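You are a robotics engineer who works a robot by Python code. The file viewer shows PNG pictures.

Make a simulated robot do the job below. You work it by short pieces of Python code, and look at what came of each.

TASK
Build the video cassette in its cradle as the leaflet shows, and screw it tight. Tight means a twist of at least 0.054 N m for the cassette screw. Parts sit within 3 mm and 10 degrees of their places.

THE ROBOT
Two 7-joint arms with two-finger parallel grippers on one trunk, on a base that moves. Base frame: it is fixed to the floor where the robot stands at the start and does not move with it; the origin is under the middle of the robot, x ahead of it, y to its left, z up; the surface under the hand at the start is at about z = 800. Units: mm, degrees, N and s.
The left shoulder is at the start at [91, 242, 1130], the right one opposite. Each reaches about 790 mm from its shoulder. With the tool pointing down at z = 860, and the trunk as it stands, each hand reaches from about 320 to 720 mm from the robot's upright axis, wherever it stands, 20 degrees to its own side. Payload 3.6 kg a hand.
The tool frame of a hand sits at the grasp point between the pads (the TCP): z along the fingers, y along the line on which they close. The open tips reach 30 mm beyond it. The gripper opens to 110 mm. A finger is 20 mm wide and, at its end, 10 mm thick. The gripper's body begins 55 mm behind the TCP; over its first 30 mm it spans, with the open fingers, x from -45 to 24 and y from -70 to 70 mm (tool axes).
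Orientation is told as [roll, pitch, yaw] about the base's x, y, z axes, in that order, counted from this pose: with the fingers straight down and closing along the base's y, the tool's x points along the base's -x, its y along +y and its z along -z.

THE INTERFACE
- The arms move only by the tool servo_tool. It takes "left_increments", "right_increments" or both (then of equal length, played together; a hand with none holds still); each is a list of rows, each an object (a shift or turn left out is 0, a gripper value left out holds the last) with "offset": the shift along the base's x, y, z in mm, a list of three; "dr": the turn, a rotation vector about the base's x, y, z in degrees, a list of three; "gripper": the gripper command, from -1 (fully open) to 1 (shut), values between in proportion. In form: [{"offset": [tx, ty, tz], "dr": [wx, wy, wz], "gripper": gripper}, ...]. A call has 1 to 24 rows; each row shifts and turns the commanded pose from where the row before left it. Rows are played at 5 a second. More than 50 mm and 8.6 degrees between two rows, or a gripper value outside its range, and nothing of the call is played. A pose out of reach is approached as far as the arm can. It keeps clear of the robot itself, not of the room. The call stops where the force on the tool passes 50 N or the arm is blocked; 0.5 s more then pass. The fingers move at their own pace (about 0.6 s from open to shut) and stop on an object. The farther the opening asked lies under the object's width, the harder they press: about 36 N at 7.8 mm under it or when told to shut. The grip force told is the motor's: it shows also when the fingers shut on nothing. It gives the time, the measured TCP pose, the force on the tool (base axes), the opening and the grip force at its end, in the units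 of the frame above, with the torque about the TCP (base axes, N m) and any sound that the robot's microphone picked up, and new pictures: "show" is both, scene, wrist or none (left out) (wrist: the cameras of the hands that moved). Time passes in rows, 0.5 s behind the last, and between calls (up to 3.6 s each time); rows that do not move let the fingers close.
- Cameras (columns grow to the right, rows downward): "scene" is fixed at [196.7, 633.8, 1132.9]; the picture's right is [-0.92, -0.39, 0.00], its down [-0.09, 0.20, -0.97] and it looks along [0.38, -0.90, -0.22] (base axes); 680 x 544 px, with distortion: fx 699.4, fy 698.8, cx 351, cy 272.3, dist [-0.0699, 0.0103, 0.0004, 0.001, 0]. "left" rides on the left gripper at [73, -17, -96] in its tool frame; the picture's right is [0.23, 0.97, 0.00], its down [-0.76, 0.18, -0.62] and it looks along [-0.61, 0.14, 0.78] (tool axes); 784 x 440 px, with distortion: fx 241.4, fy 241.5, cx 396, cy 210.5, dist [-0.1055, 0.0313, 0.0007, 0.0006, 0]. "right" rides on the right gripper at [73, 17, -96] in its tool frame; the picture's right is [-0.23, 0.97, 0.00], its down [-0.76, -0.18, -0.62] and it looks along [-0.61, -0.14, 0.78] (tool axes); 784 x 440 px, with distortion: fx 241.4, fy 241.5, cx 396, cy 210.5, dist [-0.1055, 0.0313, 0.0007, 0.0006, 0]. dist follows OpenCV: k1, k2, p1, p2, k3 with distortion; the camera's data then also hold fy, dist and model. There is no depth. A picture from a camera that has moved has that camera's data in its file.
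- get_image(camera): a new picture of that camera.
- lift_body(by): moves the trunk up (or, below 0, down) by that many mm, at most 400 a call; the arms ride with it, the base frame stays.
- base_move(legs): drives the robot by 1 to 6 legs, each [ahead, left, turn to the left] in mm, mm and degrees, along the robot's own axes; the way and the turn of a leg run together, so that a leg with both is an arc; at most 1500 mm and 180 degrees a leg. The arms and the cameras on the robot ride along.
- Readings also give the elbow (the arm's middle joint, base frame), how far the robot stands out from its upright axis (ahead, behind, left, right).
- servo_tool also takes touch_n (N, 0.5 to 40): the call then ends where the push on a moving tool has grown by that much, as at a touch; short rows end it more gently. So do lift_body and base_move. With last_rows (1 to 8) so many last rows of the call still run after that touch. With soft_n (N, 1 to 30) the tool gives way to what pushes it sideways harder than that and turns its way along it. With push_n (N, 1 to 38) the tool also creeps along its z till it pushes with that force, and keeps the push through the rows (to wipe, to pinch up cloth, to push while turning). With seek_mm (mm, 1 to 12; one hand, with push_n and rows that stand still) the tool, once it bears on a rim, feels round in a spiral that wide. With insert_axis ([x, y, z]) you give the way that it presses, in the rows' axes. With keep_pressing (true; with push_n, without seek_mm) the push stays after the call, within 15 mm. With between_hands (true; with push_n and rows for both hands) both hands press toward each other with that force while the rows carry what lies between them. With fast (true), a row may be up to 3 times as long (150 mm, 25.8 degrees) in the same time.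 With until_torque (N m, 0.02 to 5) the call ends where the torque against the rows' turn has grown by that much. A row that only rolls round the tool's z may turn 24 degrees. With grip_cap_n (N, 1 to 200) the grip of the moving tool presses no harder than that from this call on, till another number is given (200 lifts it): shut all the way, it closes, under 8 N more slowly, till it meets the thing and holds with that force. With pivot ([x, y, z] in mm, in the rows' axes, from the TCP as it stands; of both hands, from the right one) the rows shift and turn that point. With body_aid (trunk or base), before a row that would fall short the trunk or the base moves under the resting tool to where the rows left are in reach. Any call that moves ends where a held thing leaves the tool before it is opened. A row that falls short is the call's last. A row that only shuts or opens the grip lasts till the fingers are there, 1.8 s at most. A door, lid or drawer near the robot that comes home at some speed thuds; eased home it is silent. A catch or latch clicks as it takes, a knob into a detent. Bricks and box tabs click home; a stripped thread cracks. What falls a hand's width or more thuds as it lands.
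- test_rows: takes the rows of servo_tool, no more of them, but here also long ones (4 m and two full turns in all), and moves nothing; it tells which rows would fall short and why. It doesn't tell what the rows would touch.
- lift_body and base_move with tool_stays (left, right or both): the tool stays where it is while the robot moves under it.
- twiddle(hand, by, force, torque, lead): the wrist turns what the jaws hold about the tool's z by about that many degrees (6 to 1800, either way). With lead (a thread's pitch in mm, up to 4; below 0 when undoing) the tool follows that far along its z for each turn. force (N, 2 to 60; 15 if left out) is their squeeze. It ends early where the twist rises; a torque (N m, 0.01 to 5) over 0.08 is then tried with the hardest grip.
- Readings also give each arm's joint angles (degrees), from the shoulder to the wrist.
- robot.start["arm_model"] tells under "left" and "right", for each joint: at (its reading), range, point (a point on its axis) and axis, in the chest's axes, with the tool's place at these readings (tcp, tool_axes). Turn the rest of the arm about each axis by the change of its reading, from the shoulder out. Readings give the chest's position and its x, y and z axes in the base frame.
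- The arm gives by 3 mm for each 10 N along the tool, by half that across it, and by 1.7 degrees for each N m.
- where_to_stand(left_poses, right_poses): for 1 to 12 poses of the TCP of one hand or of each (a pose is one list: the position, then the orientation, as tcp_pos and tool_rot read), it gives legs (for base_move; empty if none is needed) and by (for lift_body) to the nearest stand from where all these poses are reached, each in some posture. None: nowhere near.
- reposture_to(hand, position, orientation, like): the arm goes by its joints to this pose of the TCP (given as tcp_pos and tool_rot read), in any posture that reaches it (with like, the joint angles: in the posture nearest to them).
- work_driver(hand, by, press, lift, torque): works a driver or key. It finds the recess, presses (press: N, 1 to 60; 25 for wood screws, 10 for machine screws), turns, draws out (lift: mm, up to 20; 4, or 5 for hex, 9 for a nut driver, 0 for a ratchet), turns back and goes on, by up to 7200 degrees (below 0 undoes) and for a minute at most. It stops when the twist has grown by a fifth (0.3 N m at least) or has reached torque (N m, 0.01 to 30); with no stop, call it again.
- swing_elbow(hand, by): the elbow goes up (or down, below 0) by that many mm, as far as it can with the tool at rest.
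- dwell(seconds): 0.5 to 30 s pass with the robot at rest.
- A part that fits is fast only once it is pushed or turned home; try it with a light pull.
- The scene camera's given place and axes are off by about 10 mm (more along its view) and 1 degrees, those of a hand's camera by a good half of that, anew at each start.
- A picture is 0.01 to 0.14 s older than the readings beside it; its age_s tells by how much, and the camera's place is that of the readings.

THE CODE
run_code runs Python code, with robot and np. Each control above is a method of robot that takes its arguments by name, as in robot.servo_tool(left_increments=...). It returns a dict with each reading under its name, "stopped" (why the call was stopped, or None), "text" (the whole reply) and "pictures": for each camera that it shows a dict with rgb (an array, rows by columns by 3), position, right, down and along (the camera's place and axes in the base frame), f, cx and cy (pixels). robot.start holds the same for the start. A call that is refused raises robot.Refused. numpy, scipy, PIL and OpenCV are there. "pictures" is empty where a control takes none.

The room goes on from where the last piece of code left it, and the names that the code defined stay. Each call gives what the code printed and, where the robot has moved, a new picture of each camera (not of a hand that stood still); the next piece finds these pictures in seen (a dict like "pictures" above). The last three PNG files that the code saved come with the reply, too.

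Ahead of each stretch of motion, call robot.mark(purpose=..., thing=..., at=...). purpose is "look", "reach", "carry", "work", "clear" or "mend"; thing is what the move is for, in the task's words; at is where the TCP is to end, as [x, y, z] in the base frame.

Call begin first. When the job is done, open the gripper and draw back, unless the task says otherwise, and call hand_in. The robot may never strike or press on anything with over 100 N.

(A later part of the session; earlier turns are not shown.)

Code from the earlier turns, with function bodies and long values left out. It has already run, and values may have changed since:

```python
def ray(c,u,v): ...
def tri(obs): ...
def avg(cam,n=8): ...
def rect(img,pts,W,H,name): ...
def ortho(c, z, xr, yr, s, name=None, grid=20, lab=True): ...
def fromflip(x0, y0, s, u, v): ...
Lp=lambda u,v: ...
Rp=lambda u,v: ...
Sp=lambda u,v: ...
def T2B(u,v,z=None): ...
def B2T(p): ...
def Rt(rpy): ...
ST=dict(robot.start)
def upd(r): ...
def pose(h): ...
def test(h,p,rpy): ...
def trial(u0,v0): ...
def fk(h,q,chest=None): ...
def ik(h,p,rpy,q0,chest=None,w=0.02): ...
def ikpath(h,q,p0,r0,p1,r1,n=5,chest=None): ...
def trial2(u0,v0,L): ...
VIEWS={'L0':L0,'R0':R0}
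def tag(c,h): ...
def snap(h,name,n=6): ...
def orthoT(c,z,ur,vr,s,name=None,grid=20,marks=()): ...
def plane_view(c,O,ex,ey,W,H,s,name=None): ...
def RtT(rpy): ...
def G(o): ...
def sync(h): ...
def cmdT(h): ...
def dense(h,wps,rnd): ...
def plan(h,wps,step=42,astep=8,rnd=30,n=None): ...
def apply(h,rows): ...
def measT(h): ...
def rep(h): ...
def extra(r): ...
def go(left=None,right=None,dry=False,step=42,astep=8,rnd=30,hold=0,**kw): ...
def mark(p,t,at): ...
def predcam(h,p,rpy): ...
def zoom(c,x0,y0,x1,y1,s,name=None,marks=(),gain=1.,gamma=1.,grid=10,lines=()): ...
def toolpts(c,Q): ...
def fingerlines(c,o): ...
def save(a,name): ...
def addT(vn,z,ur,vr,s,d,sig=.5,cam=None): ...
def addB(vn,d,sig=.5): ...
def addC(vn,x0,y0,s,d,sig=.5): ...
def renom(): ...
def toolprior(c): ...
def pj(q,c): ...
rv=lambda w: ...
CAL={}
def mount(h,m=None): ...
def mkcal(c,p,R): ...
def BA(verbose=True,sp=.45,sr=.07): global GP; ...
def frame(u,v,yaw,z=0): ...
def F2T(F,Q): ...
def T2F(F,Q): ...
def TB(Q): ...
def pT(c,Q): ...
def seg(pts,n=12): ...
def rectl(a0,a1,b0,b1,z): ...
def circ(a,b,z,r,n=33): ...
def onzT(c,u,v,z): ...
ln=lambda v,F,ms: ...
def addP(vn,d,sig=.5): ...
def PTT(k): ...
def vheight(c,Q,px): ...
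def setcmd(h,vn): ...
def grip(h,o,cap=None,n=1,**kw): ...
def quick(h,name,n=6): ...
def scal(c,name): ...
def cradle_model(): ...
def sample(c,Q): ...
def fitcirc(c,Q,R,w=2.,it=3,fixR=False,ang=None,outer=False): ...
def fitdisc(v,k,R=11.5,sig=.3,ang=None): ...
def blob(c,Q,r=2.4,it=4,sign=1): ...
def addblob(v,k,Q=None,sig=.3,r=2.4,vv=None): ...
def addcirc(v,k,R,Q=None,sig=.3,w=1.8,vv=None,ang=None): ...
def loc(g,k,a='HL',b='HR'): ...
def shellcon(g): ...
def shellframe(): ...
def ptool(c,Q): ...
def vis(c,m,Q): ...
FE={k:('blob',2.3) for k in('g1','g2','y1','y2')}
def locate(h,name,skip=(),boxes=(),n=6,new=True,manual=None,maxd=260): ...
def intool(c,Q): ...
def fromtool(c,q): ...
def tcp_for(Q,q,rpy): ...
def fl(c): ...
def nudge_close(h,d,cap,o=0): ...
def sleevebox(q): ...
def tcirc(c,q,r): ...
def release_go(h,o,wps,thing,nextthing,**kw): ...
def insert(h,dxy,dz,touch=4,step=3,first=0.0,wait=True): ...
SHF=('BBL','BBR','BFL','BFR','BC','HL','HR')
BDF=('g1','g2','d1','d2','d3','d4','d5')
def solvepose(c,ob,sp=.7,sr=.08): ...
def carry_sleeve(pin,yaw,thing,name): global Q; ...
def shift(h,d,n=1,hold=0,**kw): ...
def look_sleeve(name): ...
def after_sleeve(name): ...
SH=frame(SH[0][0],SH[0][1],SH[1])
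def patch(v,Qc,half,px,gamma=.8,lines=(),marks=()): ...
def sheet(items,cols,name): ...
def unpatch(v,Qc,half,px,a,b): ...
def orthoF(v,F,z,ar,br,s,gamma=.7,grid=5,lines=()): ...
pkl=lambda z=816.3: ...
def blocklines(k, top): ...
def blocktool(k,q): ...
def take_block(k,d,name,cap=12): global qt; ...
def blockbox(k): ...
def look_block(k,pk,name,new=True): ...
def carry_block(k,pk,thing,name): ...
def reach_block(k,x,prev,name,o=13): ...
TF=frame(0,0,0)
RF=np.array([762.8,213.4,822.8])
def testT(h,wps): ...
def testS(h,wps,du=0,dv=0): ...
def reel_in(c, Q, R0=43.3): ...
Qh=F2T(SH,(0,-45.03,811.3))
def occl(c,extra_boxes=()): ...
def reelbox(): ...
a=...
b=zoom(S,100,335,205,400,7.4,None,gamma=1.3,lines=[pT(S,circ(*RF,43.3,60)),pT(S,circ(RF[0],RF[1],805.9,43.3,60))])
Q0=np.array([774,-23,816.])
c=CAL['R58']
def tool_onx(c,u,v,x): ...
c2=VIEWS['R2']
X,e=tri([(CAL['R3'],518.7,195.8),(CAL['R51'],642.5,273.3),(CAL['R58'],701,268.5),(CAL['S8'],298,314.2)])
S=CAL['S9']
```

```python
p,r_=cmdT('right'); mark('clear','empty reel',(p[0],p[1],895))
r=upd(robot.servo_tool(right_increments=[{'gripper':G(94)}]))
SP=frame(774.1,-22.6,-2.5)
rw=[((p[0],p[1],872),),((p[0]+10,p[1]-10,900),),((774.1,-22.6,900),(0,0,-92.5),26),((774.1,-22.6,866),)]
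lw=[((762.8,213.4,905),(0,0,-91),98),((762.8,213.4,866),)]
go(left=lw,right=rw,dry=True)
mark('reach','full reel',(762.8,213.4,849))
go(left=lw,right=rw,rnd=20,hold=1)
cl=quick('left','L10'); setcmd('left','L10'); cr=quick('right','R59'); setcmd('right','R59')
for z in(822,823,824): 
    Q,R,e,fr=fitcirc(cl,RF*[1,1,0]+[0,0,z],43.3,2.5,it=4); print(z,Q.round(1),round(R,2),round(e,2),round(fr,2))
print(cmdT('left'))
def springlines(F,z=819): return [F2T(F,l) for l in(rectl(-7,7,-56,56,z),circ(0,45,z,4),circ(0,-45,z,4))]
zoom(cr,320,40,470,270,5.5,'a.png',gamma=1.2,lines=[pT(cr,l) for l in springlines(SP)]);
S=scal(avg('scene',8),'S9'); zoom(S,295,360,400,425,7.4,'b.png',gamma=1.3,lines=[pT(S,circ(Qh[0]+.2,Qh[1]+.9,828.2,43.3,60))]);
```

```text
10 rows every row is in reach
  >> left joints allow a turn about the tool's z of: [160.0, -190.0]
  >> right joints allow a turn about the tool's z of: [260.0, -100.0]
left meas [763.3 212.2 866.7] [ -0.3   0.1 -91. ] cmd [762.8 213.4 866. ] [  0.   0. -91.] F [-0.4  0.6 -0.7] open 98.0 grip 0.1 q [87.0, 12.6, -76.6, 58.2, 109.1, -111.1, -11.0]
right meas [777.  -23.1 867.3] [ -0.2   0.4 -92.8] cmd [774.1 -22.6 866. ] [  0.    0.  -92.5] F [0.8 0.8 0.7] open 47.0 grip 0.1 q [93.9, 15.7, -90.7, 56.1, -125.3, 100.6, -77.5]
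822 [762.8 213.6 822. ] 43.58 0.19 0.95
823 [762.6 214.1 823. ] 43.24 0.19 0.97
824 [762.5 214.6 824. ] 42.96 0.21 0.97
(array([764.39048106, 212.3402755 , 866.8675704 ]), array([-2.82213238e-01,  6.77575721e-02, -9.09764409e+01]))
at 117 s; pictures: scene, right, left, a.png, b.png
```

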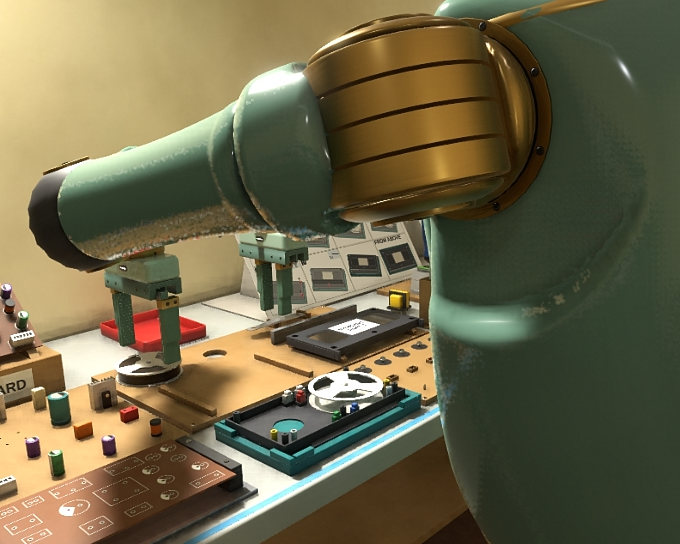

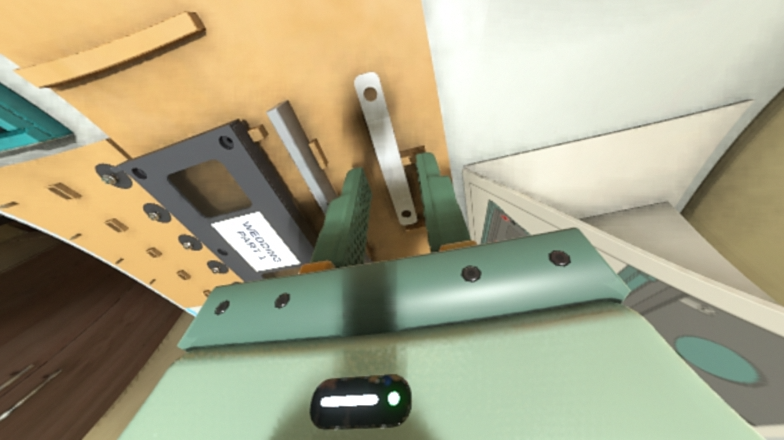

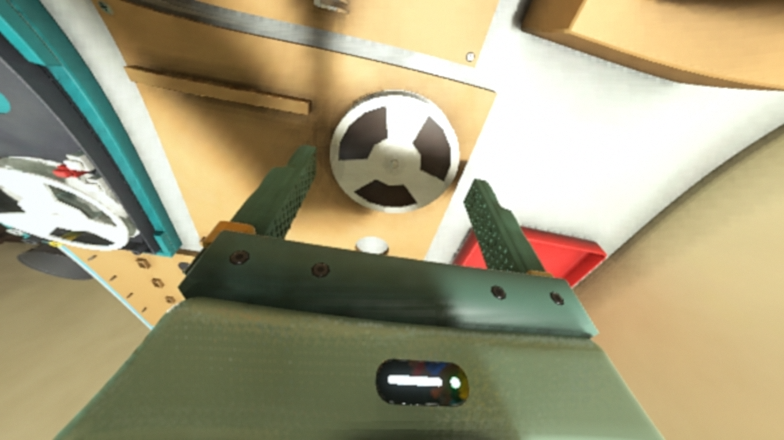

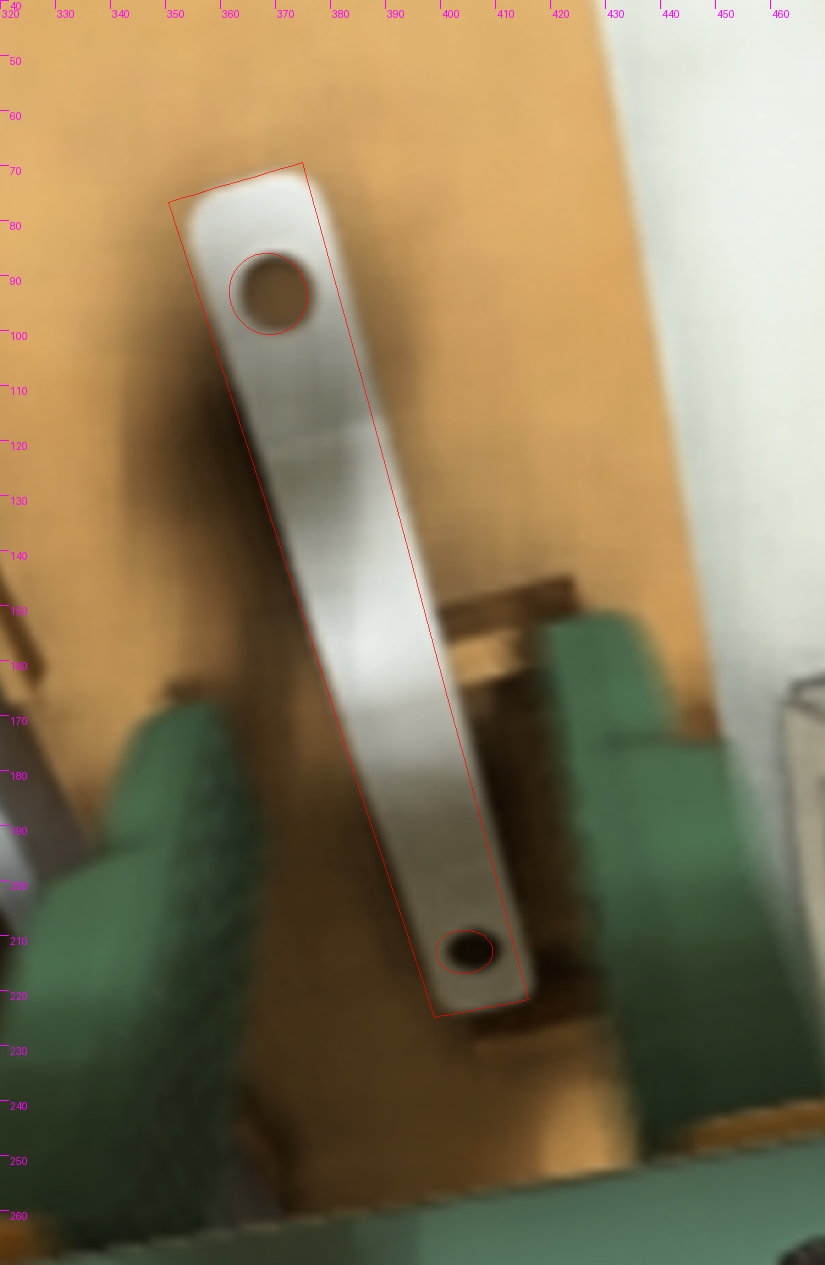

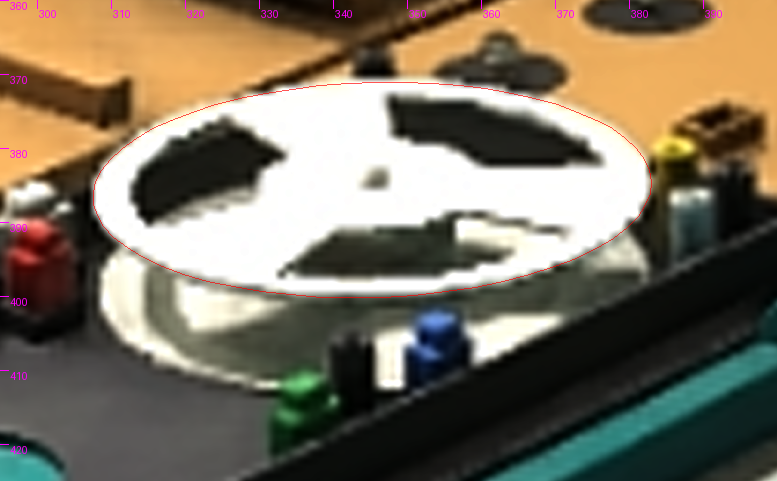

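```python
go(left=[((762.6,214.0,848.8),(0,0,-91))],step=9)
c=quick('left','L11'); setcmd('left','L11')
Qr=reel_in(c,[762.6,214,822.8])
```

```text
>> left joints allow a turn about the tool's z of: [160.0, -190.0]
left meas [761.3 212.9 847.7] [  0.3   0.  -91. ] cmd [762.6 214.  848.8] [  0.   0. -91.] F [-0.5  0.2 -0.5] open 98.0 grip 0.1 q [84.9, 13.2, -76.9, 59.5, 106.1, -108.5, -11.7]
reel [763.13 213.76 821.94] in tool [ 0.75  1.51 25.3 ] fit 0.19 0.96 0.95
at 118 s; pictures: scene, right, left
```

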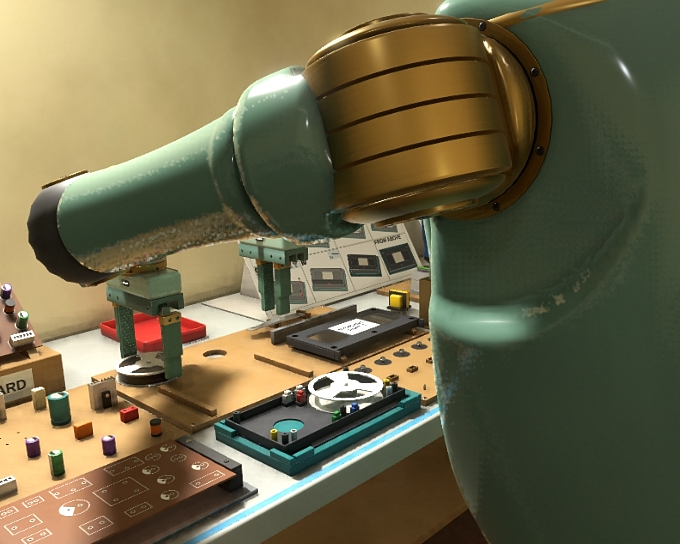

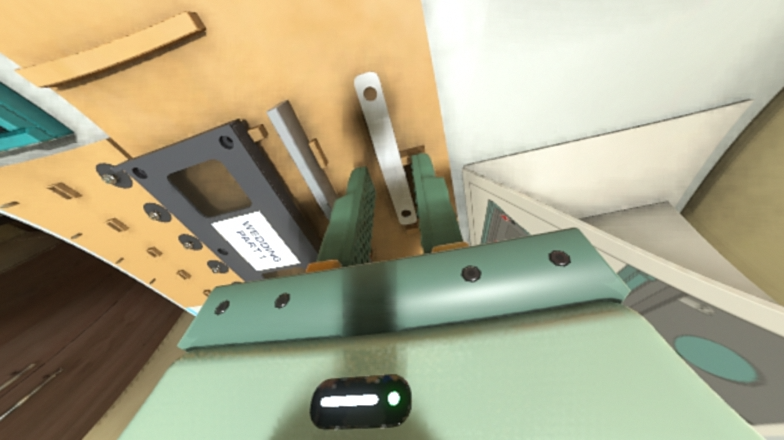

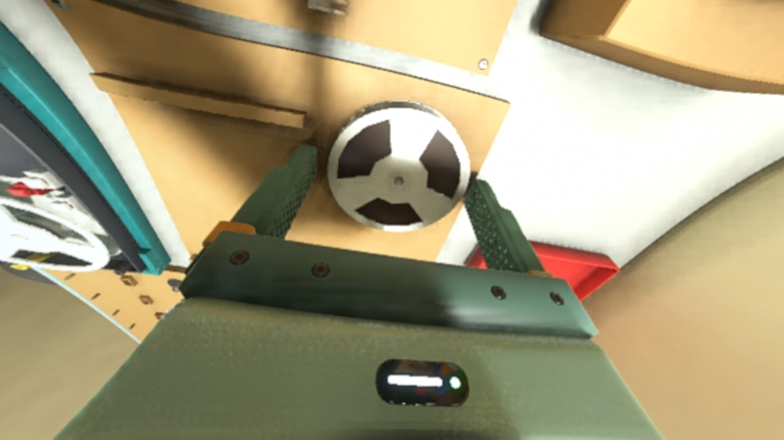

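```python
nudge_close('left',[0.9,0.6,0.2],18)
c=quick('left','L12'); setcmd('left','L12'); Qr=reel_in(c,Qr); qr=intool(c,Qr)
if 82<ST['left_opening']<88:
    Qh=F2T(SH,(0,45.03,811.3)); tg=tcp_for(Qh+[.2,.8,832+17-811.3],qr,(0,0,-91)); print(tg)
    p,r_=cmdT('left'); mark('carry','full reel',tg-[0,0,21])
    go(left=[((p[0],p[1],p[2]+8),),((p[0],p[1],892),),((tg[0],tg[1],892),(0,0,-91)),(tg,)],step=30,rnd=16,hold=1)
    FE.pop('HR',None)
    c=locate('left','L13',boxes=reelbox(),skip=BDF)
    Qr=reel_in(c,fromtool(c,qr)); print('move by',(Qh-Qr).round(2))
    zoom(c,270,20,560,270,4,'a.png',gamma=.8,lines=[pT(c,circ(*Qr,43.3))],marks=pT(c,[PTT(k) for k in SHF]))
```

```text
>> left joints allow a turn about the tool's z of: [160.0, -190.0]
left meas [761.5 214.4 848.3] [  0.2   0.  -91. ] cmd [762.4 213.6 847.4] [  0.3   0.1 -91. ] F [0.  0.9 0. ] open 85.2 grip 16.7 q [84.9, 13.2, -76.8, 59.0, 106.1, -108.5, -12.0]
reel [761.54 214.25 823.12] in tool [-0.23 -0.09 24.73] fit 0.18 0.94 0.8
[503.23115271 209.21832663 873.73148844]
  >> left joints allow a turn about the tool's z of: [240.0, -140.0]
left meas [504.9 206.5 874.3] [  0.1   0.  -91. ] cmd [503.2 209.2 873.7] [  0.   0. -91.] F [ 0.2  0.5 -1.1] open 85.2 grip 16.8 q [87.8, 32.9, -90.0, 129.2, 112.7, -111.7, 41.6]
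L13 pose [504.82 206.42 874.23] [ 1.000e-01  2.000e-02 -9.096e+01] vs reading [ 0.34 -0.88 -0.12] sd [0.17 0.18 0.38] vs cmd [ 1.59 -2.8   0.5 ]
    {'BBL': [-0.1, -0.2], 'BFL': [0.1, 0.3]}
reel [504.86 206.29 849.9 ] in tool [-1.300e-01 -1.000e-02  2.433e+01] fit 0.25 0.88 0.8
move by [ -1.92   1.89 -38.6 ]
at 123 s; pictures: scene, left, a.png
```

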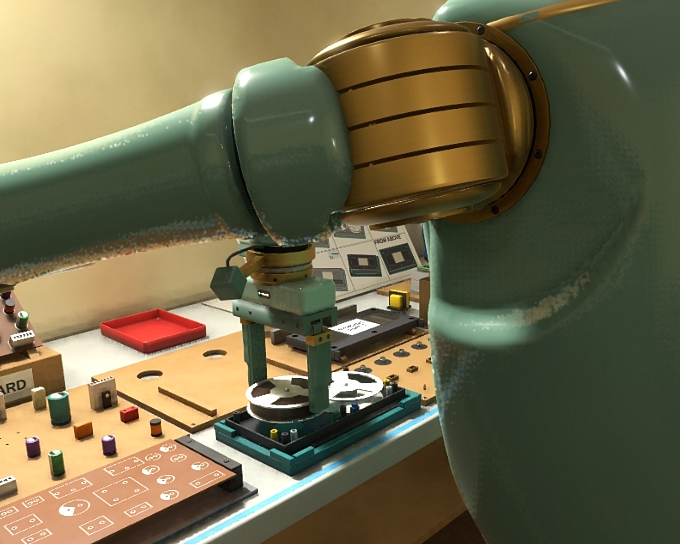

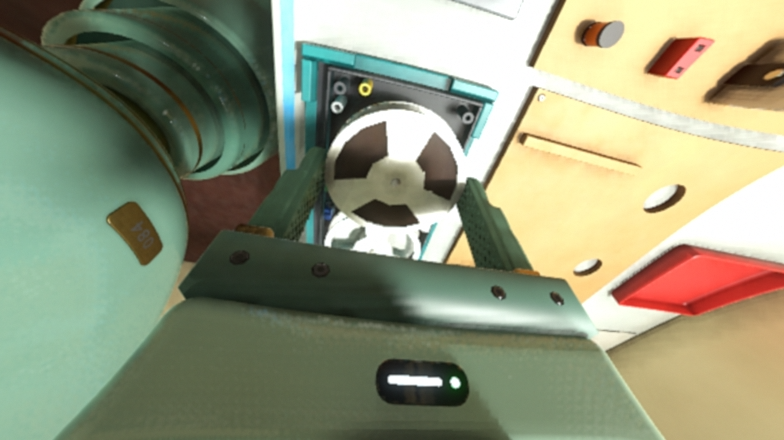

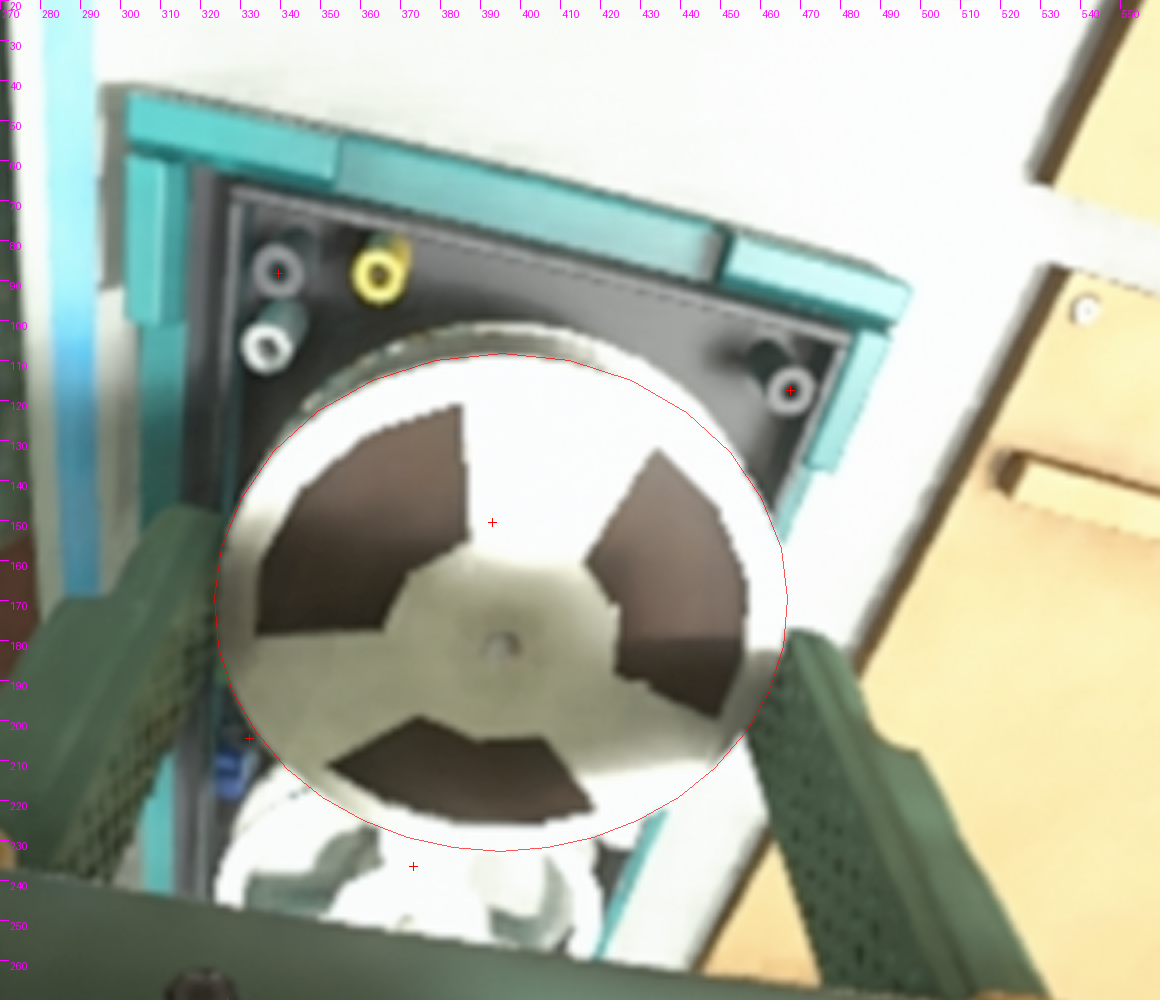

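```python
rows=[{'offset':[float(x) for x in TB([-1.5,1.6,-1.5])]}]+[{'offset':[0,0,-3.]}]*3
r=upd(robot.servo_tool(left_increments=rows,touch_n=4)); apply('left',rows); print(r['stopped']); rep('left')
qr=np.array([-.15,-.05,24.9])
c=locate('left','L14',boxes=reelbox(),skip=BDF); print('move by',(Qh-fromtool(c,qr)).round(2))
```

```text
None
left meas [503.1 209.8 864.6] [  0.2   0.  -90.9] cmd [503.3 208.  863.7] [  0.1   0.  -91. ] F [ 0.6  0.1 -1.6] open 85.2 grip 17.5 q [86.1, 33.4, -90.5, 129.1, 110.3, -111.1, 40.8]
L14 pose [503.79 208.81 863.3 ] [ 1.800e-01  2.000e-02 -9.094e+01] vs reading [ 0.13 -1.2  -0.37] sd [0.15 0.17 0.31] vs cmd [ 0.47  0.79 -0.43]
    {'BBL': [-0.2, -0.2], 'BFL': [-0.1, 0.4], 'BC': [0.5, -0.1]}
move by [ -0.87  -0.48 -27.1 ]
at 124 s; pictures: scene, left
```

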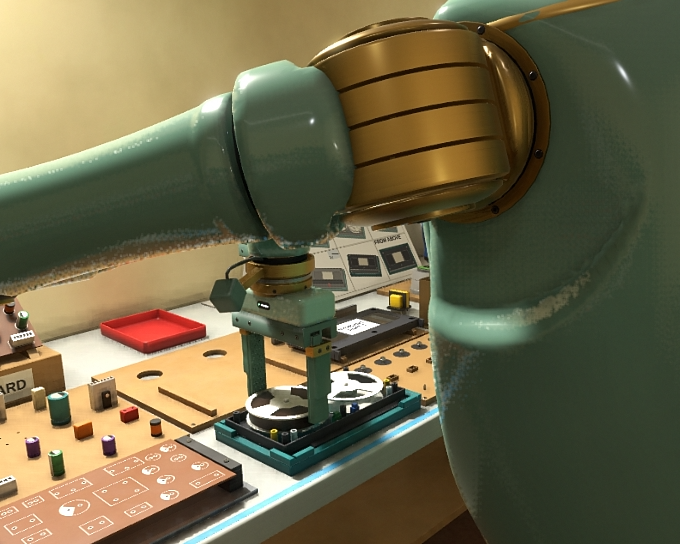

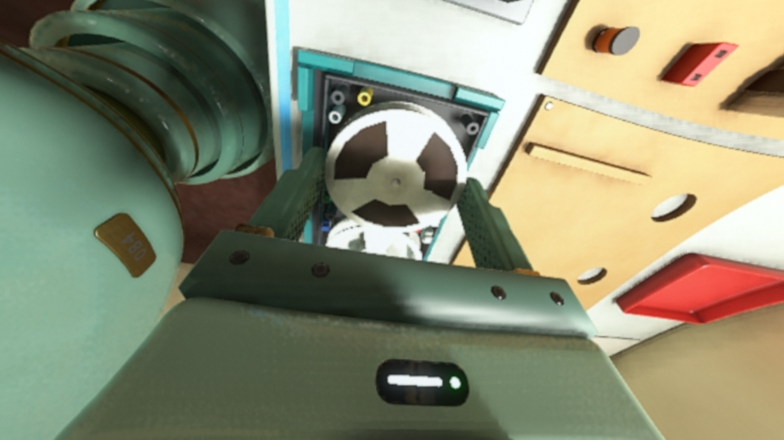

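```python
print(cmdT('left'))
mark('carry','full reel',(503.2,208.4,853))
r=insert('left',(-0.7,-0.4),11,touch=3,step=1.5)
c=locate('left','L15',boxes=reelbox(),skip=BDF)
print('reel top',fromtool(c,qr).round(2),'hub',Qh.round(2))
Qr=reel_in(c,fromtool(c,qr))
zoom(c,150,0,650,440,2,'a.png',gamma=.8)
```

```text
(array([503.78513573, 208.80633689, 863.30171194]), array([ 1.78157416e-01,  1.99424118e-02, -9.09359706e+01]))
  >> left joints allow a turn about the tool's z of: [230.0, -140.0]
  >> stopped in row 9 (left hand): the force on the tool changed by as much as was asked; the commanded pose now lies on the row's line, as far along as the tool got
STOPPED stopped in row 9 (left hand): the force on the tool changed by as much as was asked; the commanded pose now lies on the row's line, as far along as the tool got
left meas [504.3 208.8 854.2] [  0.2   0.  -90.9] cmd [503.1 208.4 852.3] [  0.2   0.  -90.9] F [ 1.1  0.2 -0.7] open 85.2 grip 17.0 q [84.8, 33.4, -91.0, 128.7, 108.4, -110.6, 40.2]
L15 pose [503.92 208.48 854.1 ] [ 2.000e-01  1.000e-02 -9.094e+01] vs reading [ 0.15 -0.62 -0.2 ] sd [0.13 0.15 0.28] vs cmd [0.84 0.08 1.8 ]
    {'BBL': [-0.1, -0.1], 'BFL': [-0.1, 0.2], 'BC': [0.3, -0.1]}
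reel top [503.95 208.34 829.2 ] hub [502.94 208.19 811.3 ]
reel [504.03 208.28 830.12] in tool [-2.100e-01  2.000e-02  2.398e+01] fit 0.17 0.98 0.8
at 126 s; pictures: scene, left, a.png
```

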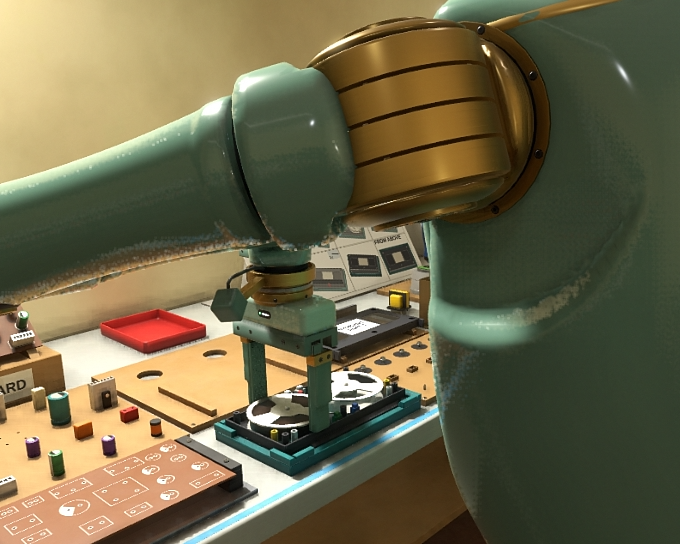

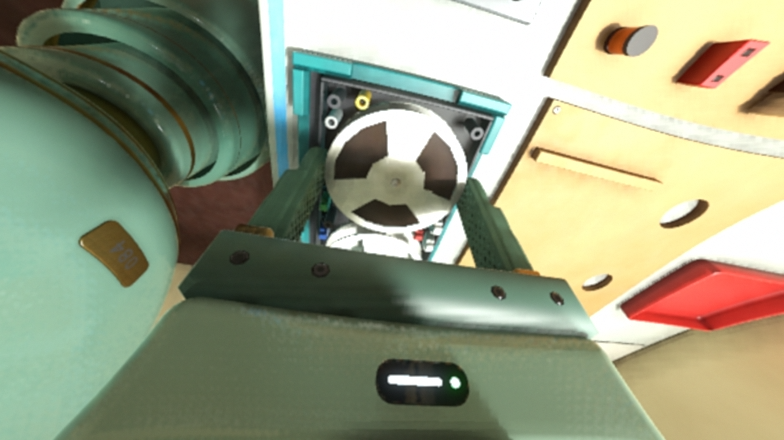

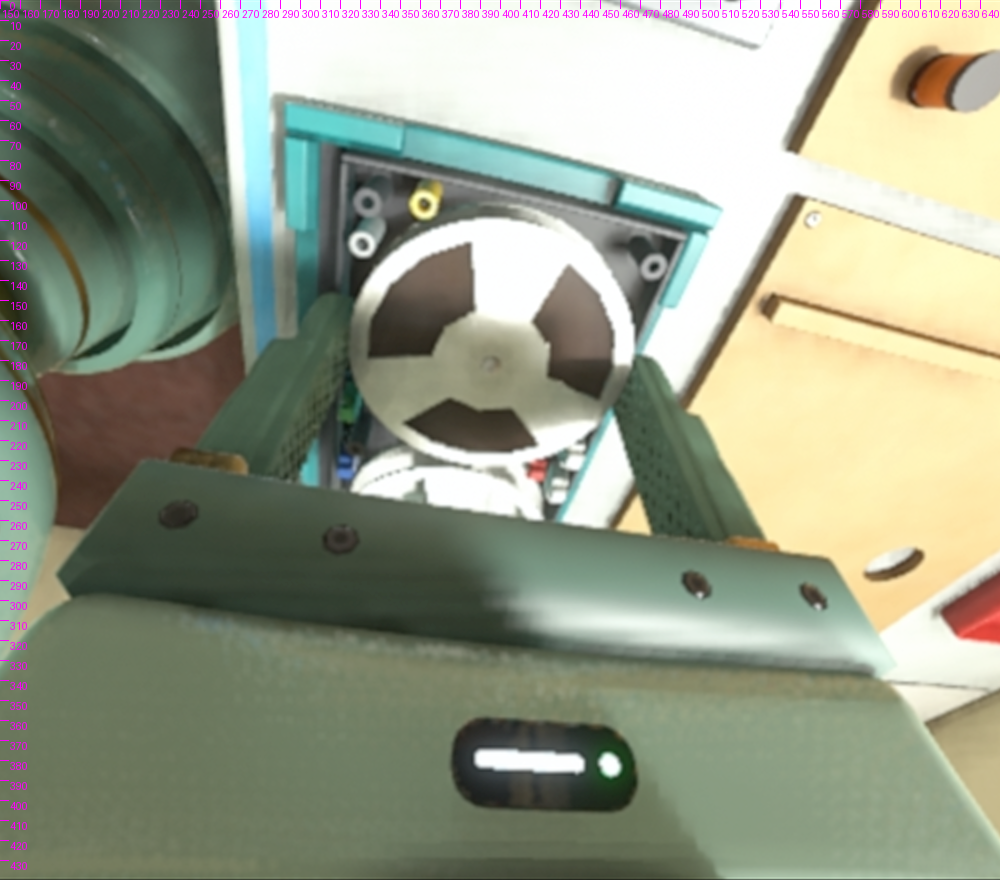

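```python
mark('carry','full reel',(502.9,208.3,852.8))
r=insert('left',(-1.2,-0.1),2.2,touch=3,step=1.1)
c=locate('left','L16',boxes=reelbox(),skip=BDF)
print('reel top',fromtool(c,qr).round(2),'hub',Qh.round(2))
Qr=reel_in(c,fromtool(c,qr))
s=scal(avg('scene',6),'S9')
zoom(s,230,350,420,470,5,'a.png',gamma=.8)
```

```text
>> left joints allow a turn about the tool's z of: [230.0, -140.0]
  >> stopped in row 3 (left hand): the force on the tool changed by as much as was asked; the commanded pose now lies on the row's line, as far along as the tool got
STOPPED stopped in row 3 (left hand): the force on the tool changed by as much as was asked; the commanded pose now lies on the row's line, as far along as the tool got
left meas [500.9 210.  854.5] [  0.    0.  -90.9] cmd [502.7 208.4 851.9] [  0.2   0.  -90.9] F [ 0.1  0.  -1.2] open 85.2 grip 16.7 q [84.8, 33.5, -91.1, 129.0, 108.5, -110.5, 40.3]
L16 pose [502.12 209.08 854.35] [-2.000e-02  1.000e-02 -9.094e+01] vs reading [ 0.74 -0.9  -0.1 ] sd [0.13 0.15 0.28] vs cmd [-0.6   0.7   2.44]
    {'BBL': [-0.1, -0.1], 'BFL': [-0.1, 0.2], 'BC': [0.4, 0.1]}
reel top [502.06 208.94 829.45] hub [502.94 208.19 811.3 ]
reel [502.16 209.   830.34] in tool [-0.09  0.04 24.  ] fit 0.21 0.98 0.8
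at 128 s; pictures: scene, a.png
```

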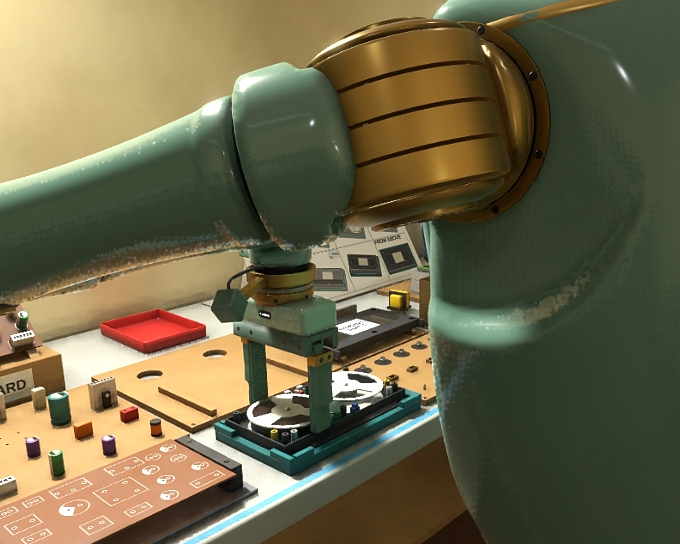

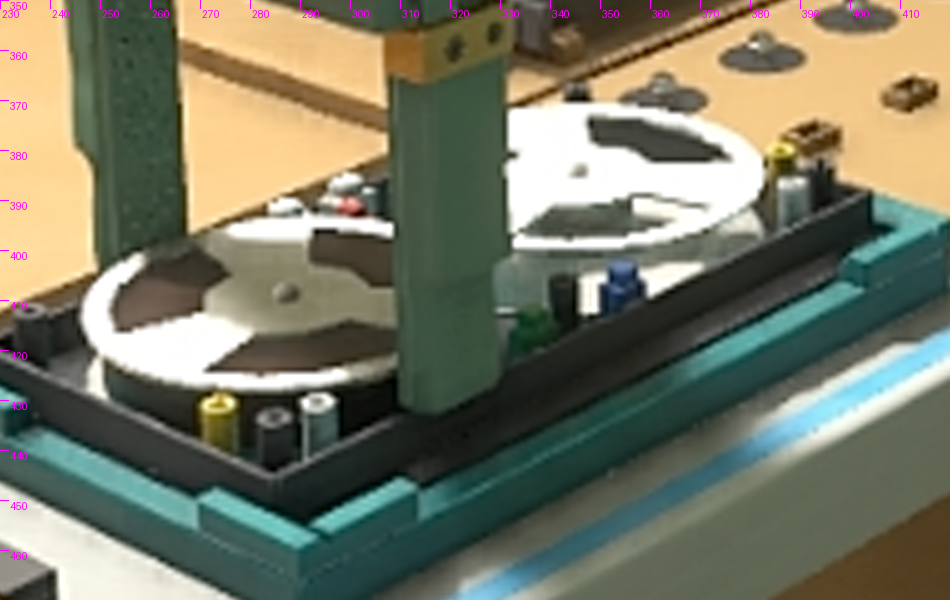

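```python
s=CAL['S9']
Qe=F2T(SH,(0,-45,828.2))
L=[pT(s,circ(502.16,209.0,z,43.3,73)) for z in (828.2,)]+[(pT(s,circ(502.16,209.0,830.2,43.3,73)),(0,255,0,170))]+[pT(s,circ(Qe[0],Qe[1],828.2,43.3,73))]
zoom(s,235,360,400,450,7,'a.png',gamma=.8,lines=L,marks=pT(s,[F2T(SH,(-39.25,84.4,829)),F2T(SH,(37.7,84.4,829)),F2T(SH,(-37.9,0,829))]))
print(list(CAL.keys()))
sheet([patch(v,Qh,30,400) for v in ['L12','L13','L14','R55','R56','R50'] if v in CAL],3,'b.png')
```

```text
['L0', 'L1', 'L2', 'L3', 'R0', 'R1', 'R3', 'S0', 'L4', 'L5', 'L6', 'S6', 'L7', 'S7', 'L8', 'R4', 'S8', 'R5', 'R6', 'R7', 'S9', 'R8', 'R9', 'R10', 'R11', 'R12', 'R13', 'R14', 'R15', 'R16', 'R17', 'R18', 'R19', 'R20', 'R21', 'R22', 'R23', 'R24', 'R25', 'R26', 'R27', 'R28', 'R29', 'R30', 'R31', 'R32', 'R33', 'R34', 'R35', 'R36', 'R37', 'R38', 'R39', 'R40', 'R41', 'R42', 'R43', 'R44', 'R45', 'R46', 'R47', 'R48', 'R49', 'R50', 'L9', 'R51', 'R52', 'R53', 'R54', 'R55', 'R56', 'R57', 'R58', 'R2', 'L10', 'R59', 'L11', 'L12', 'L13', 'L14', 'L15', 'L16']
at 128 s; pictures: a.png, b.png
```

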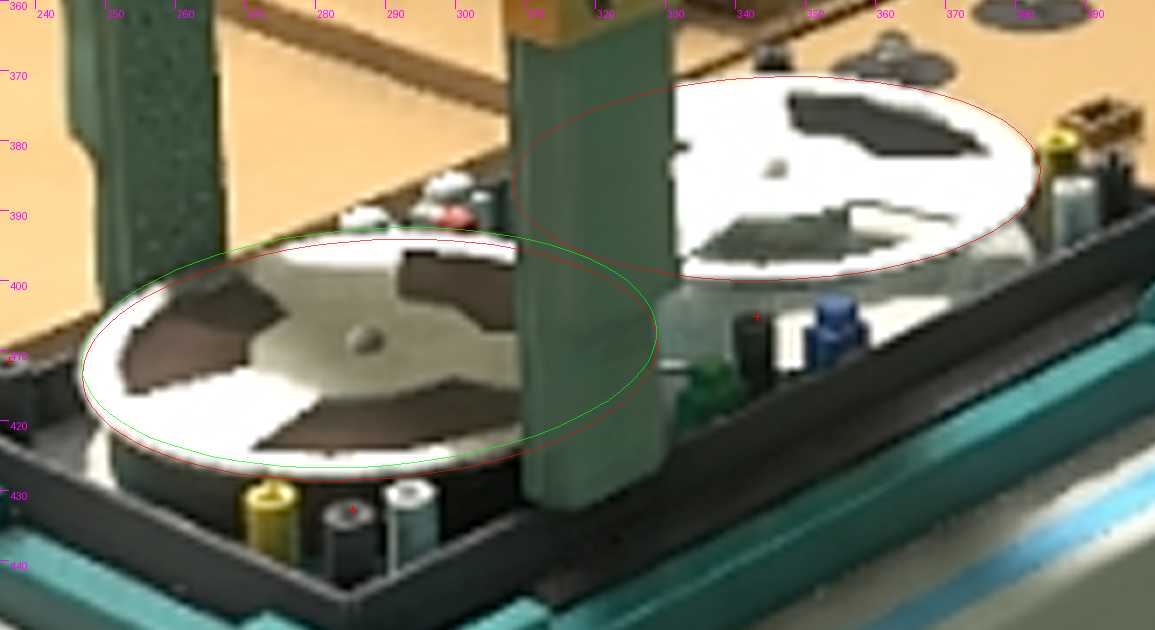

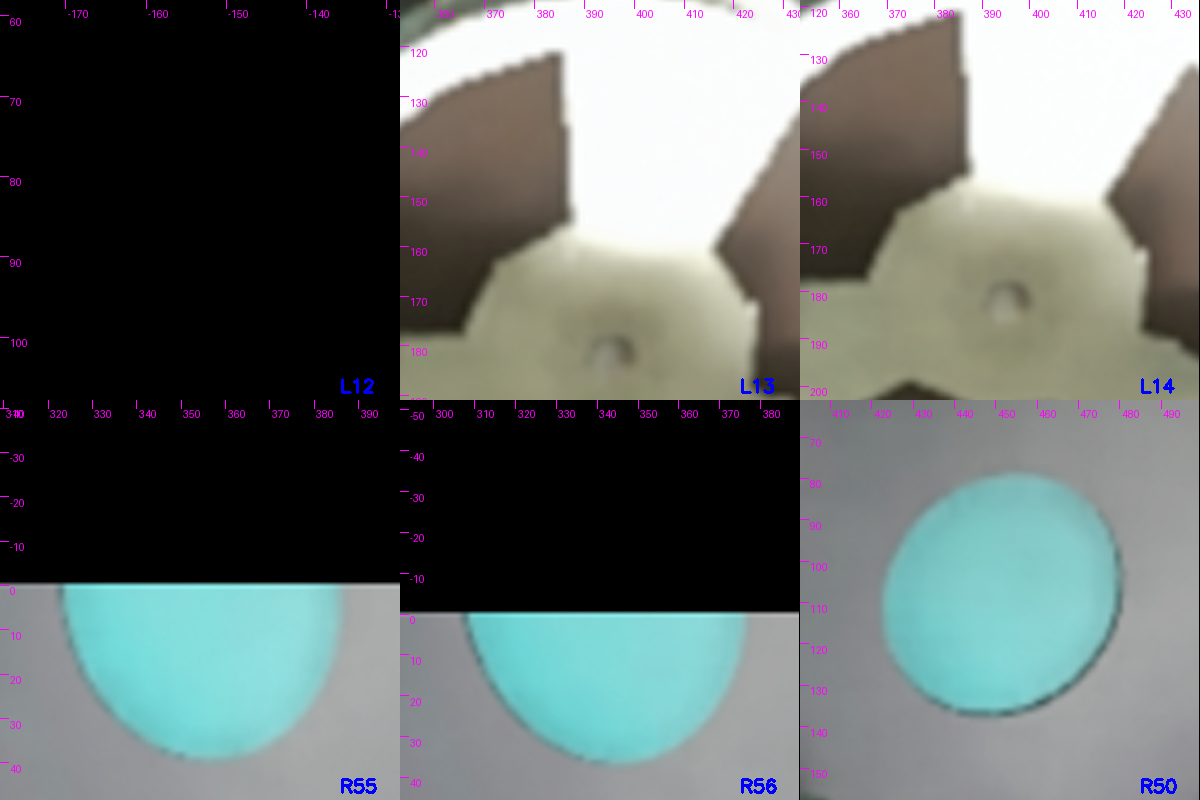

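```python
mark('work','full reel',(502.95,208.3,853))
r=shift('left',(0.8,-0.7,0),n=3,hold=3,push_n=3); extra(r)
c=locate('left','L17',boxes=reelbox(),skip=BDF)
print('reel top',fromtool(c,qr).round(2),'hub',Qh.round(2))
Qr=reel_in(c,fromtool(c,qr))
s=scal(avg('scene',6),'S10')
L=[pT(s,circ(Qr[0],Qr[1],z,43.3,73)) for z in (828.2,)]+[(pT(s,circ(Qr[0],Qr[1],830.2,43.3,73)),(0,255,0,170))]+[pT(s,circ(Qe[0],Qe[1],828.2,43.3,73))]
zoom(s,235,360,400,450,7,'a.png',gamma=.8,lines=L,marks=pT(s,[F2T(SH,(-39.25,84.4,829)),F2T(SH,(37.7,84.4,829)),F2T(SH,(-37.9,0,829))]))
```

```text
left meas [501.7 210.4 854.2] [  0.    0.  -90.9] cmd [502.9 208.4 854.3] [ -0.    0.  -90.9] F [-1.5  0.7  3.8] open 85.2 grip 17.0 q [84.8, 33.4, -91.1, 128.7, 108.5, -110.5, 40.2]
  >> left joints allow a turn about the tool's z of: [230.0, -140.0]
L17 pose [502.26 208.87 854.06] [-3.000e-02 -3.000e-02 -9.092e+01] vs reading [ 0.82 -1.06 -0.  ] sd [0.13 0.15 0.28] vs cmd [-0.66  0.48 -0.29]
    {'BBL': [-0.0, -0.0], 'BFL': [-0.1, 0.2], 'BC': [0.3, -0.0]}
reel top [502.2  208.71 829.16] hub [502.94 208.19 811.3 ]
reel [502.22 208.71 830.17] in tool [-0.15 -0.03 23.89] fit 0.16 0.98 0.8
at 129 s; pictures: scene, a.png
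```

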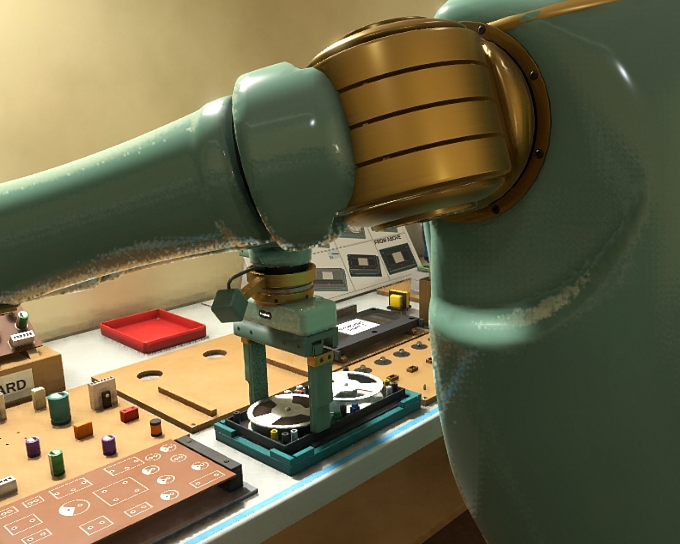

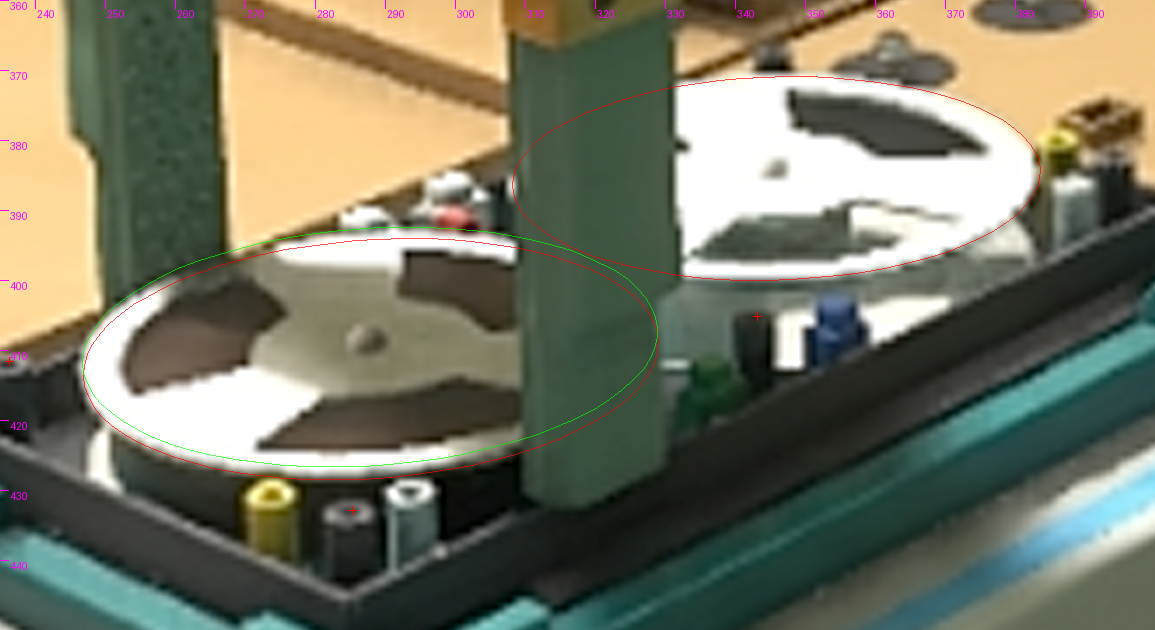

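```python
mark('work','full reel',(502.95,208.3,853))
r=shift('left',(1.0,-0.7,0),n=4,hold=3,push_n=2.5); extra(r)
def chk(nm):
    c=locate('left',nm,boxes=reelbox(),skip=BDF)
    print('reel top',fromtool(c,qr).round(2),'hub',Qh.round(2))
    Qr=reel_in(c,fromtool(c,qr))
    s=scal(avg('scene',6),'S10')
    L=[pT(s,circ(Qr[0],Qr[1],z,43.3,73)) for z in (828.2,)]+[(pT(s,circ(Qr[0],Qr[1],830.2,43.3,73)),(0,255,0,170))]+[pT(s,circ(Qe[0],Qe[1],828.2,43.3,73))]
    zoom(s,235,360,400,450,7,'a.png',gamma=.8,lines=L,marks=pT(s,[F2T(SH,(-39.25,84.4,829)),F2T(SH,(37.7,84.4,829)),F2T(SH,(-37.9,0,829))]))
chk('L18')
```

```text
left meas [502.3 208.3 854.3] [  0.    0.  -90.9] cmd [503.3 208.2 854.1] [ -0.   -0.  -90.9] F [-1.7  0.4  1.1] open 85.2 grip 16.8 q [84.9, 33.3, -91.1, 128.4, 108.6, -110.5, 40.1]
  >> left joints allow a turn about the tool's z of: [230.0, -140.0]
L18 pose [502.9  208.59 853.94] [ 1.000e-02  5.000e-02 -9.088e+01] vs reading [ 0.27  0.29 -0.1 ] sd [0.13 0.15 0.28] vs cmd [-0.37  0.42 -0.12]
    {'BBL': [0.1, -0.1], 'BFL': [-0.2, 0.1], 'BC': [0.2, -0.1]}
reel top [502.85 208.46 829.04] hub [502.94 208.19 811.3 ]
reel [502.99 208.36 829.85] in tool [-0.24  0.09 24.09] fit 0.18 0.96 0.8
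at 131 s; pictures: scene, a.png
```

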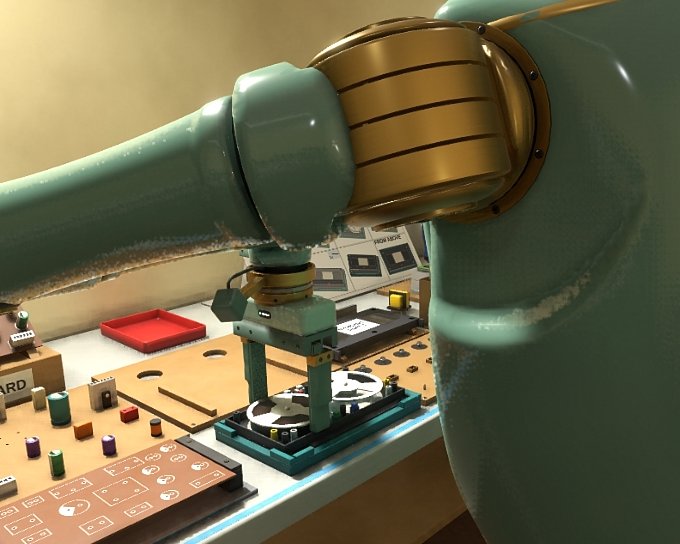

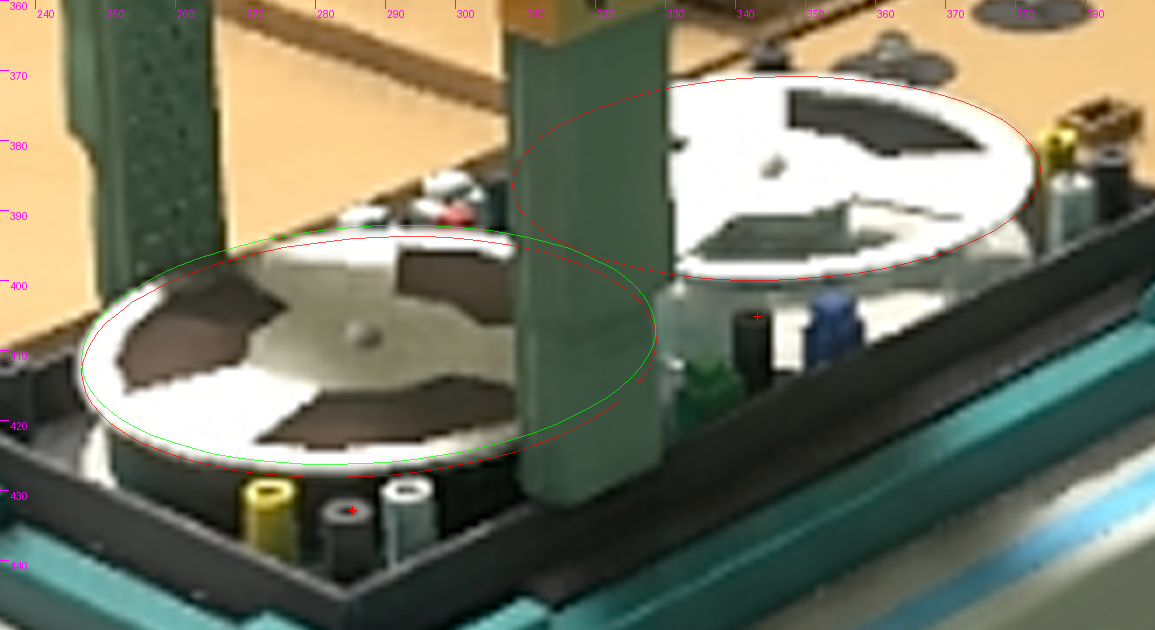

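```python
mark('work','full reel',(502.9,208.3,853))
r=insert('left',(-0.2,-0.1),1.8,touch=4,step=0.9,first=0.3)
chk('L19')
```

```text
>> left joints allow a turn about the tool's z of: [230.0, -140.0]
  >> stopped in row 3 (left hand): the force on the tool changed by as much as was asked; the commanded pose now lies on the row's line, as far along as the tool got
STOPPED stopped in row 3 (left hand): the force on the tool changed by as much as was asked; the commanded pose now lies on the row's line, as far along as the tool got
left meas [502.9 208.1 854.5] [  0.    0.  -90.9] cmd [502.7 208.5 852.1] [  0.    0.  -90.9] F [ 0.8 -0.4 -0.3] open 85.2 grip 17.0 q [84.9, 33.3, -91.0, 128.4, 108.5, -110.4, 40.0]
L19 pose [503.5  208.52 854.13] [ 3.00e-02  2.00e-02 -9.09e+01] vs reading [ 0.31  0.35 -0.14] sd [0.13 0.15 0.27] vs cmd [0.81 0.03 1.99]
    {'BBL': [-0.0, -0.1], 'BFL': [-0.1, 0.0], 'BC': [0.2, 0.0]}
reel top [503.46 208.38 829.23] hub [502.94 208.19 811.3 ]
reel [503.54 208.35 830.13] in tool [-0.18  0.03 23.99] fit 0.2 0.98 0.8
at 132 s; pictures: scene, a.png
```

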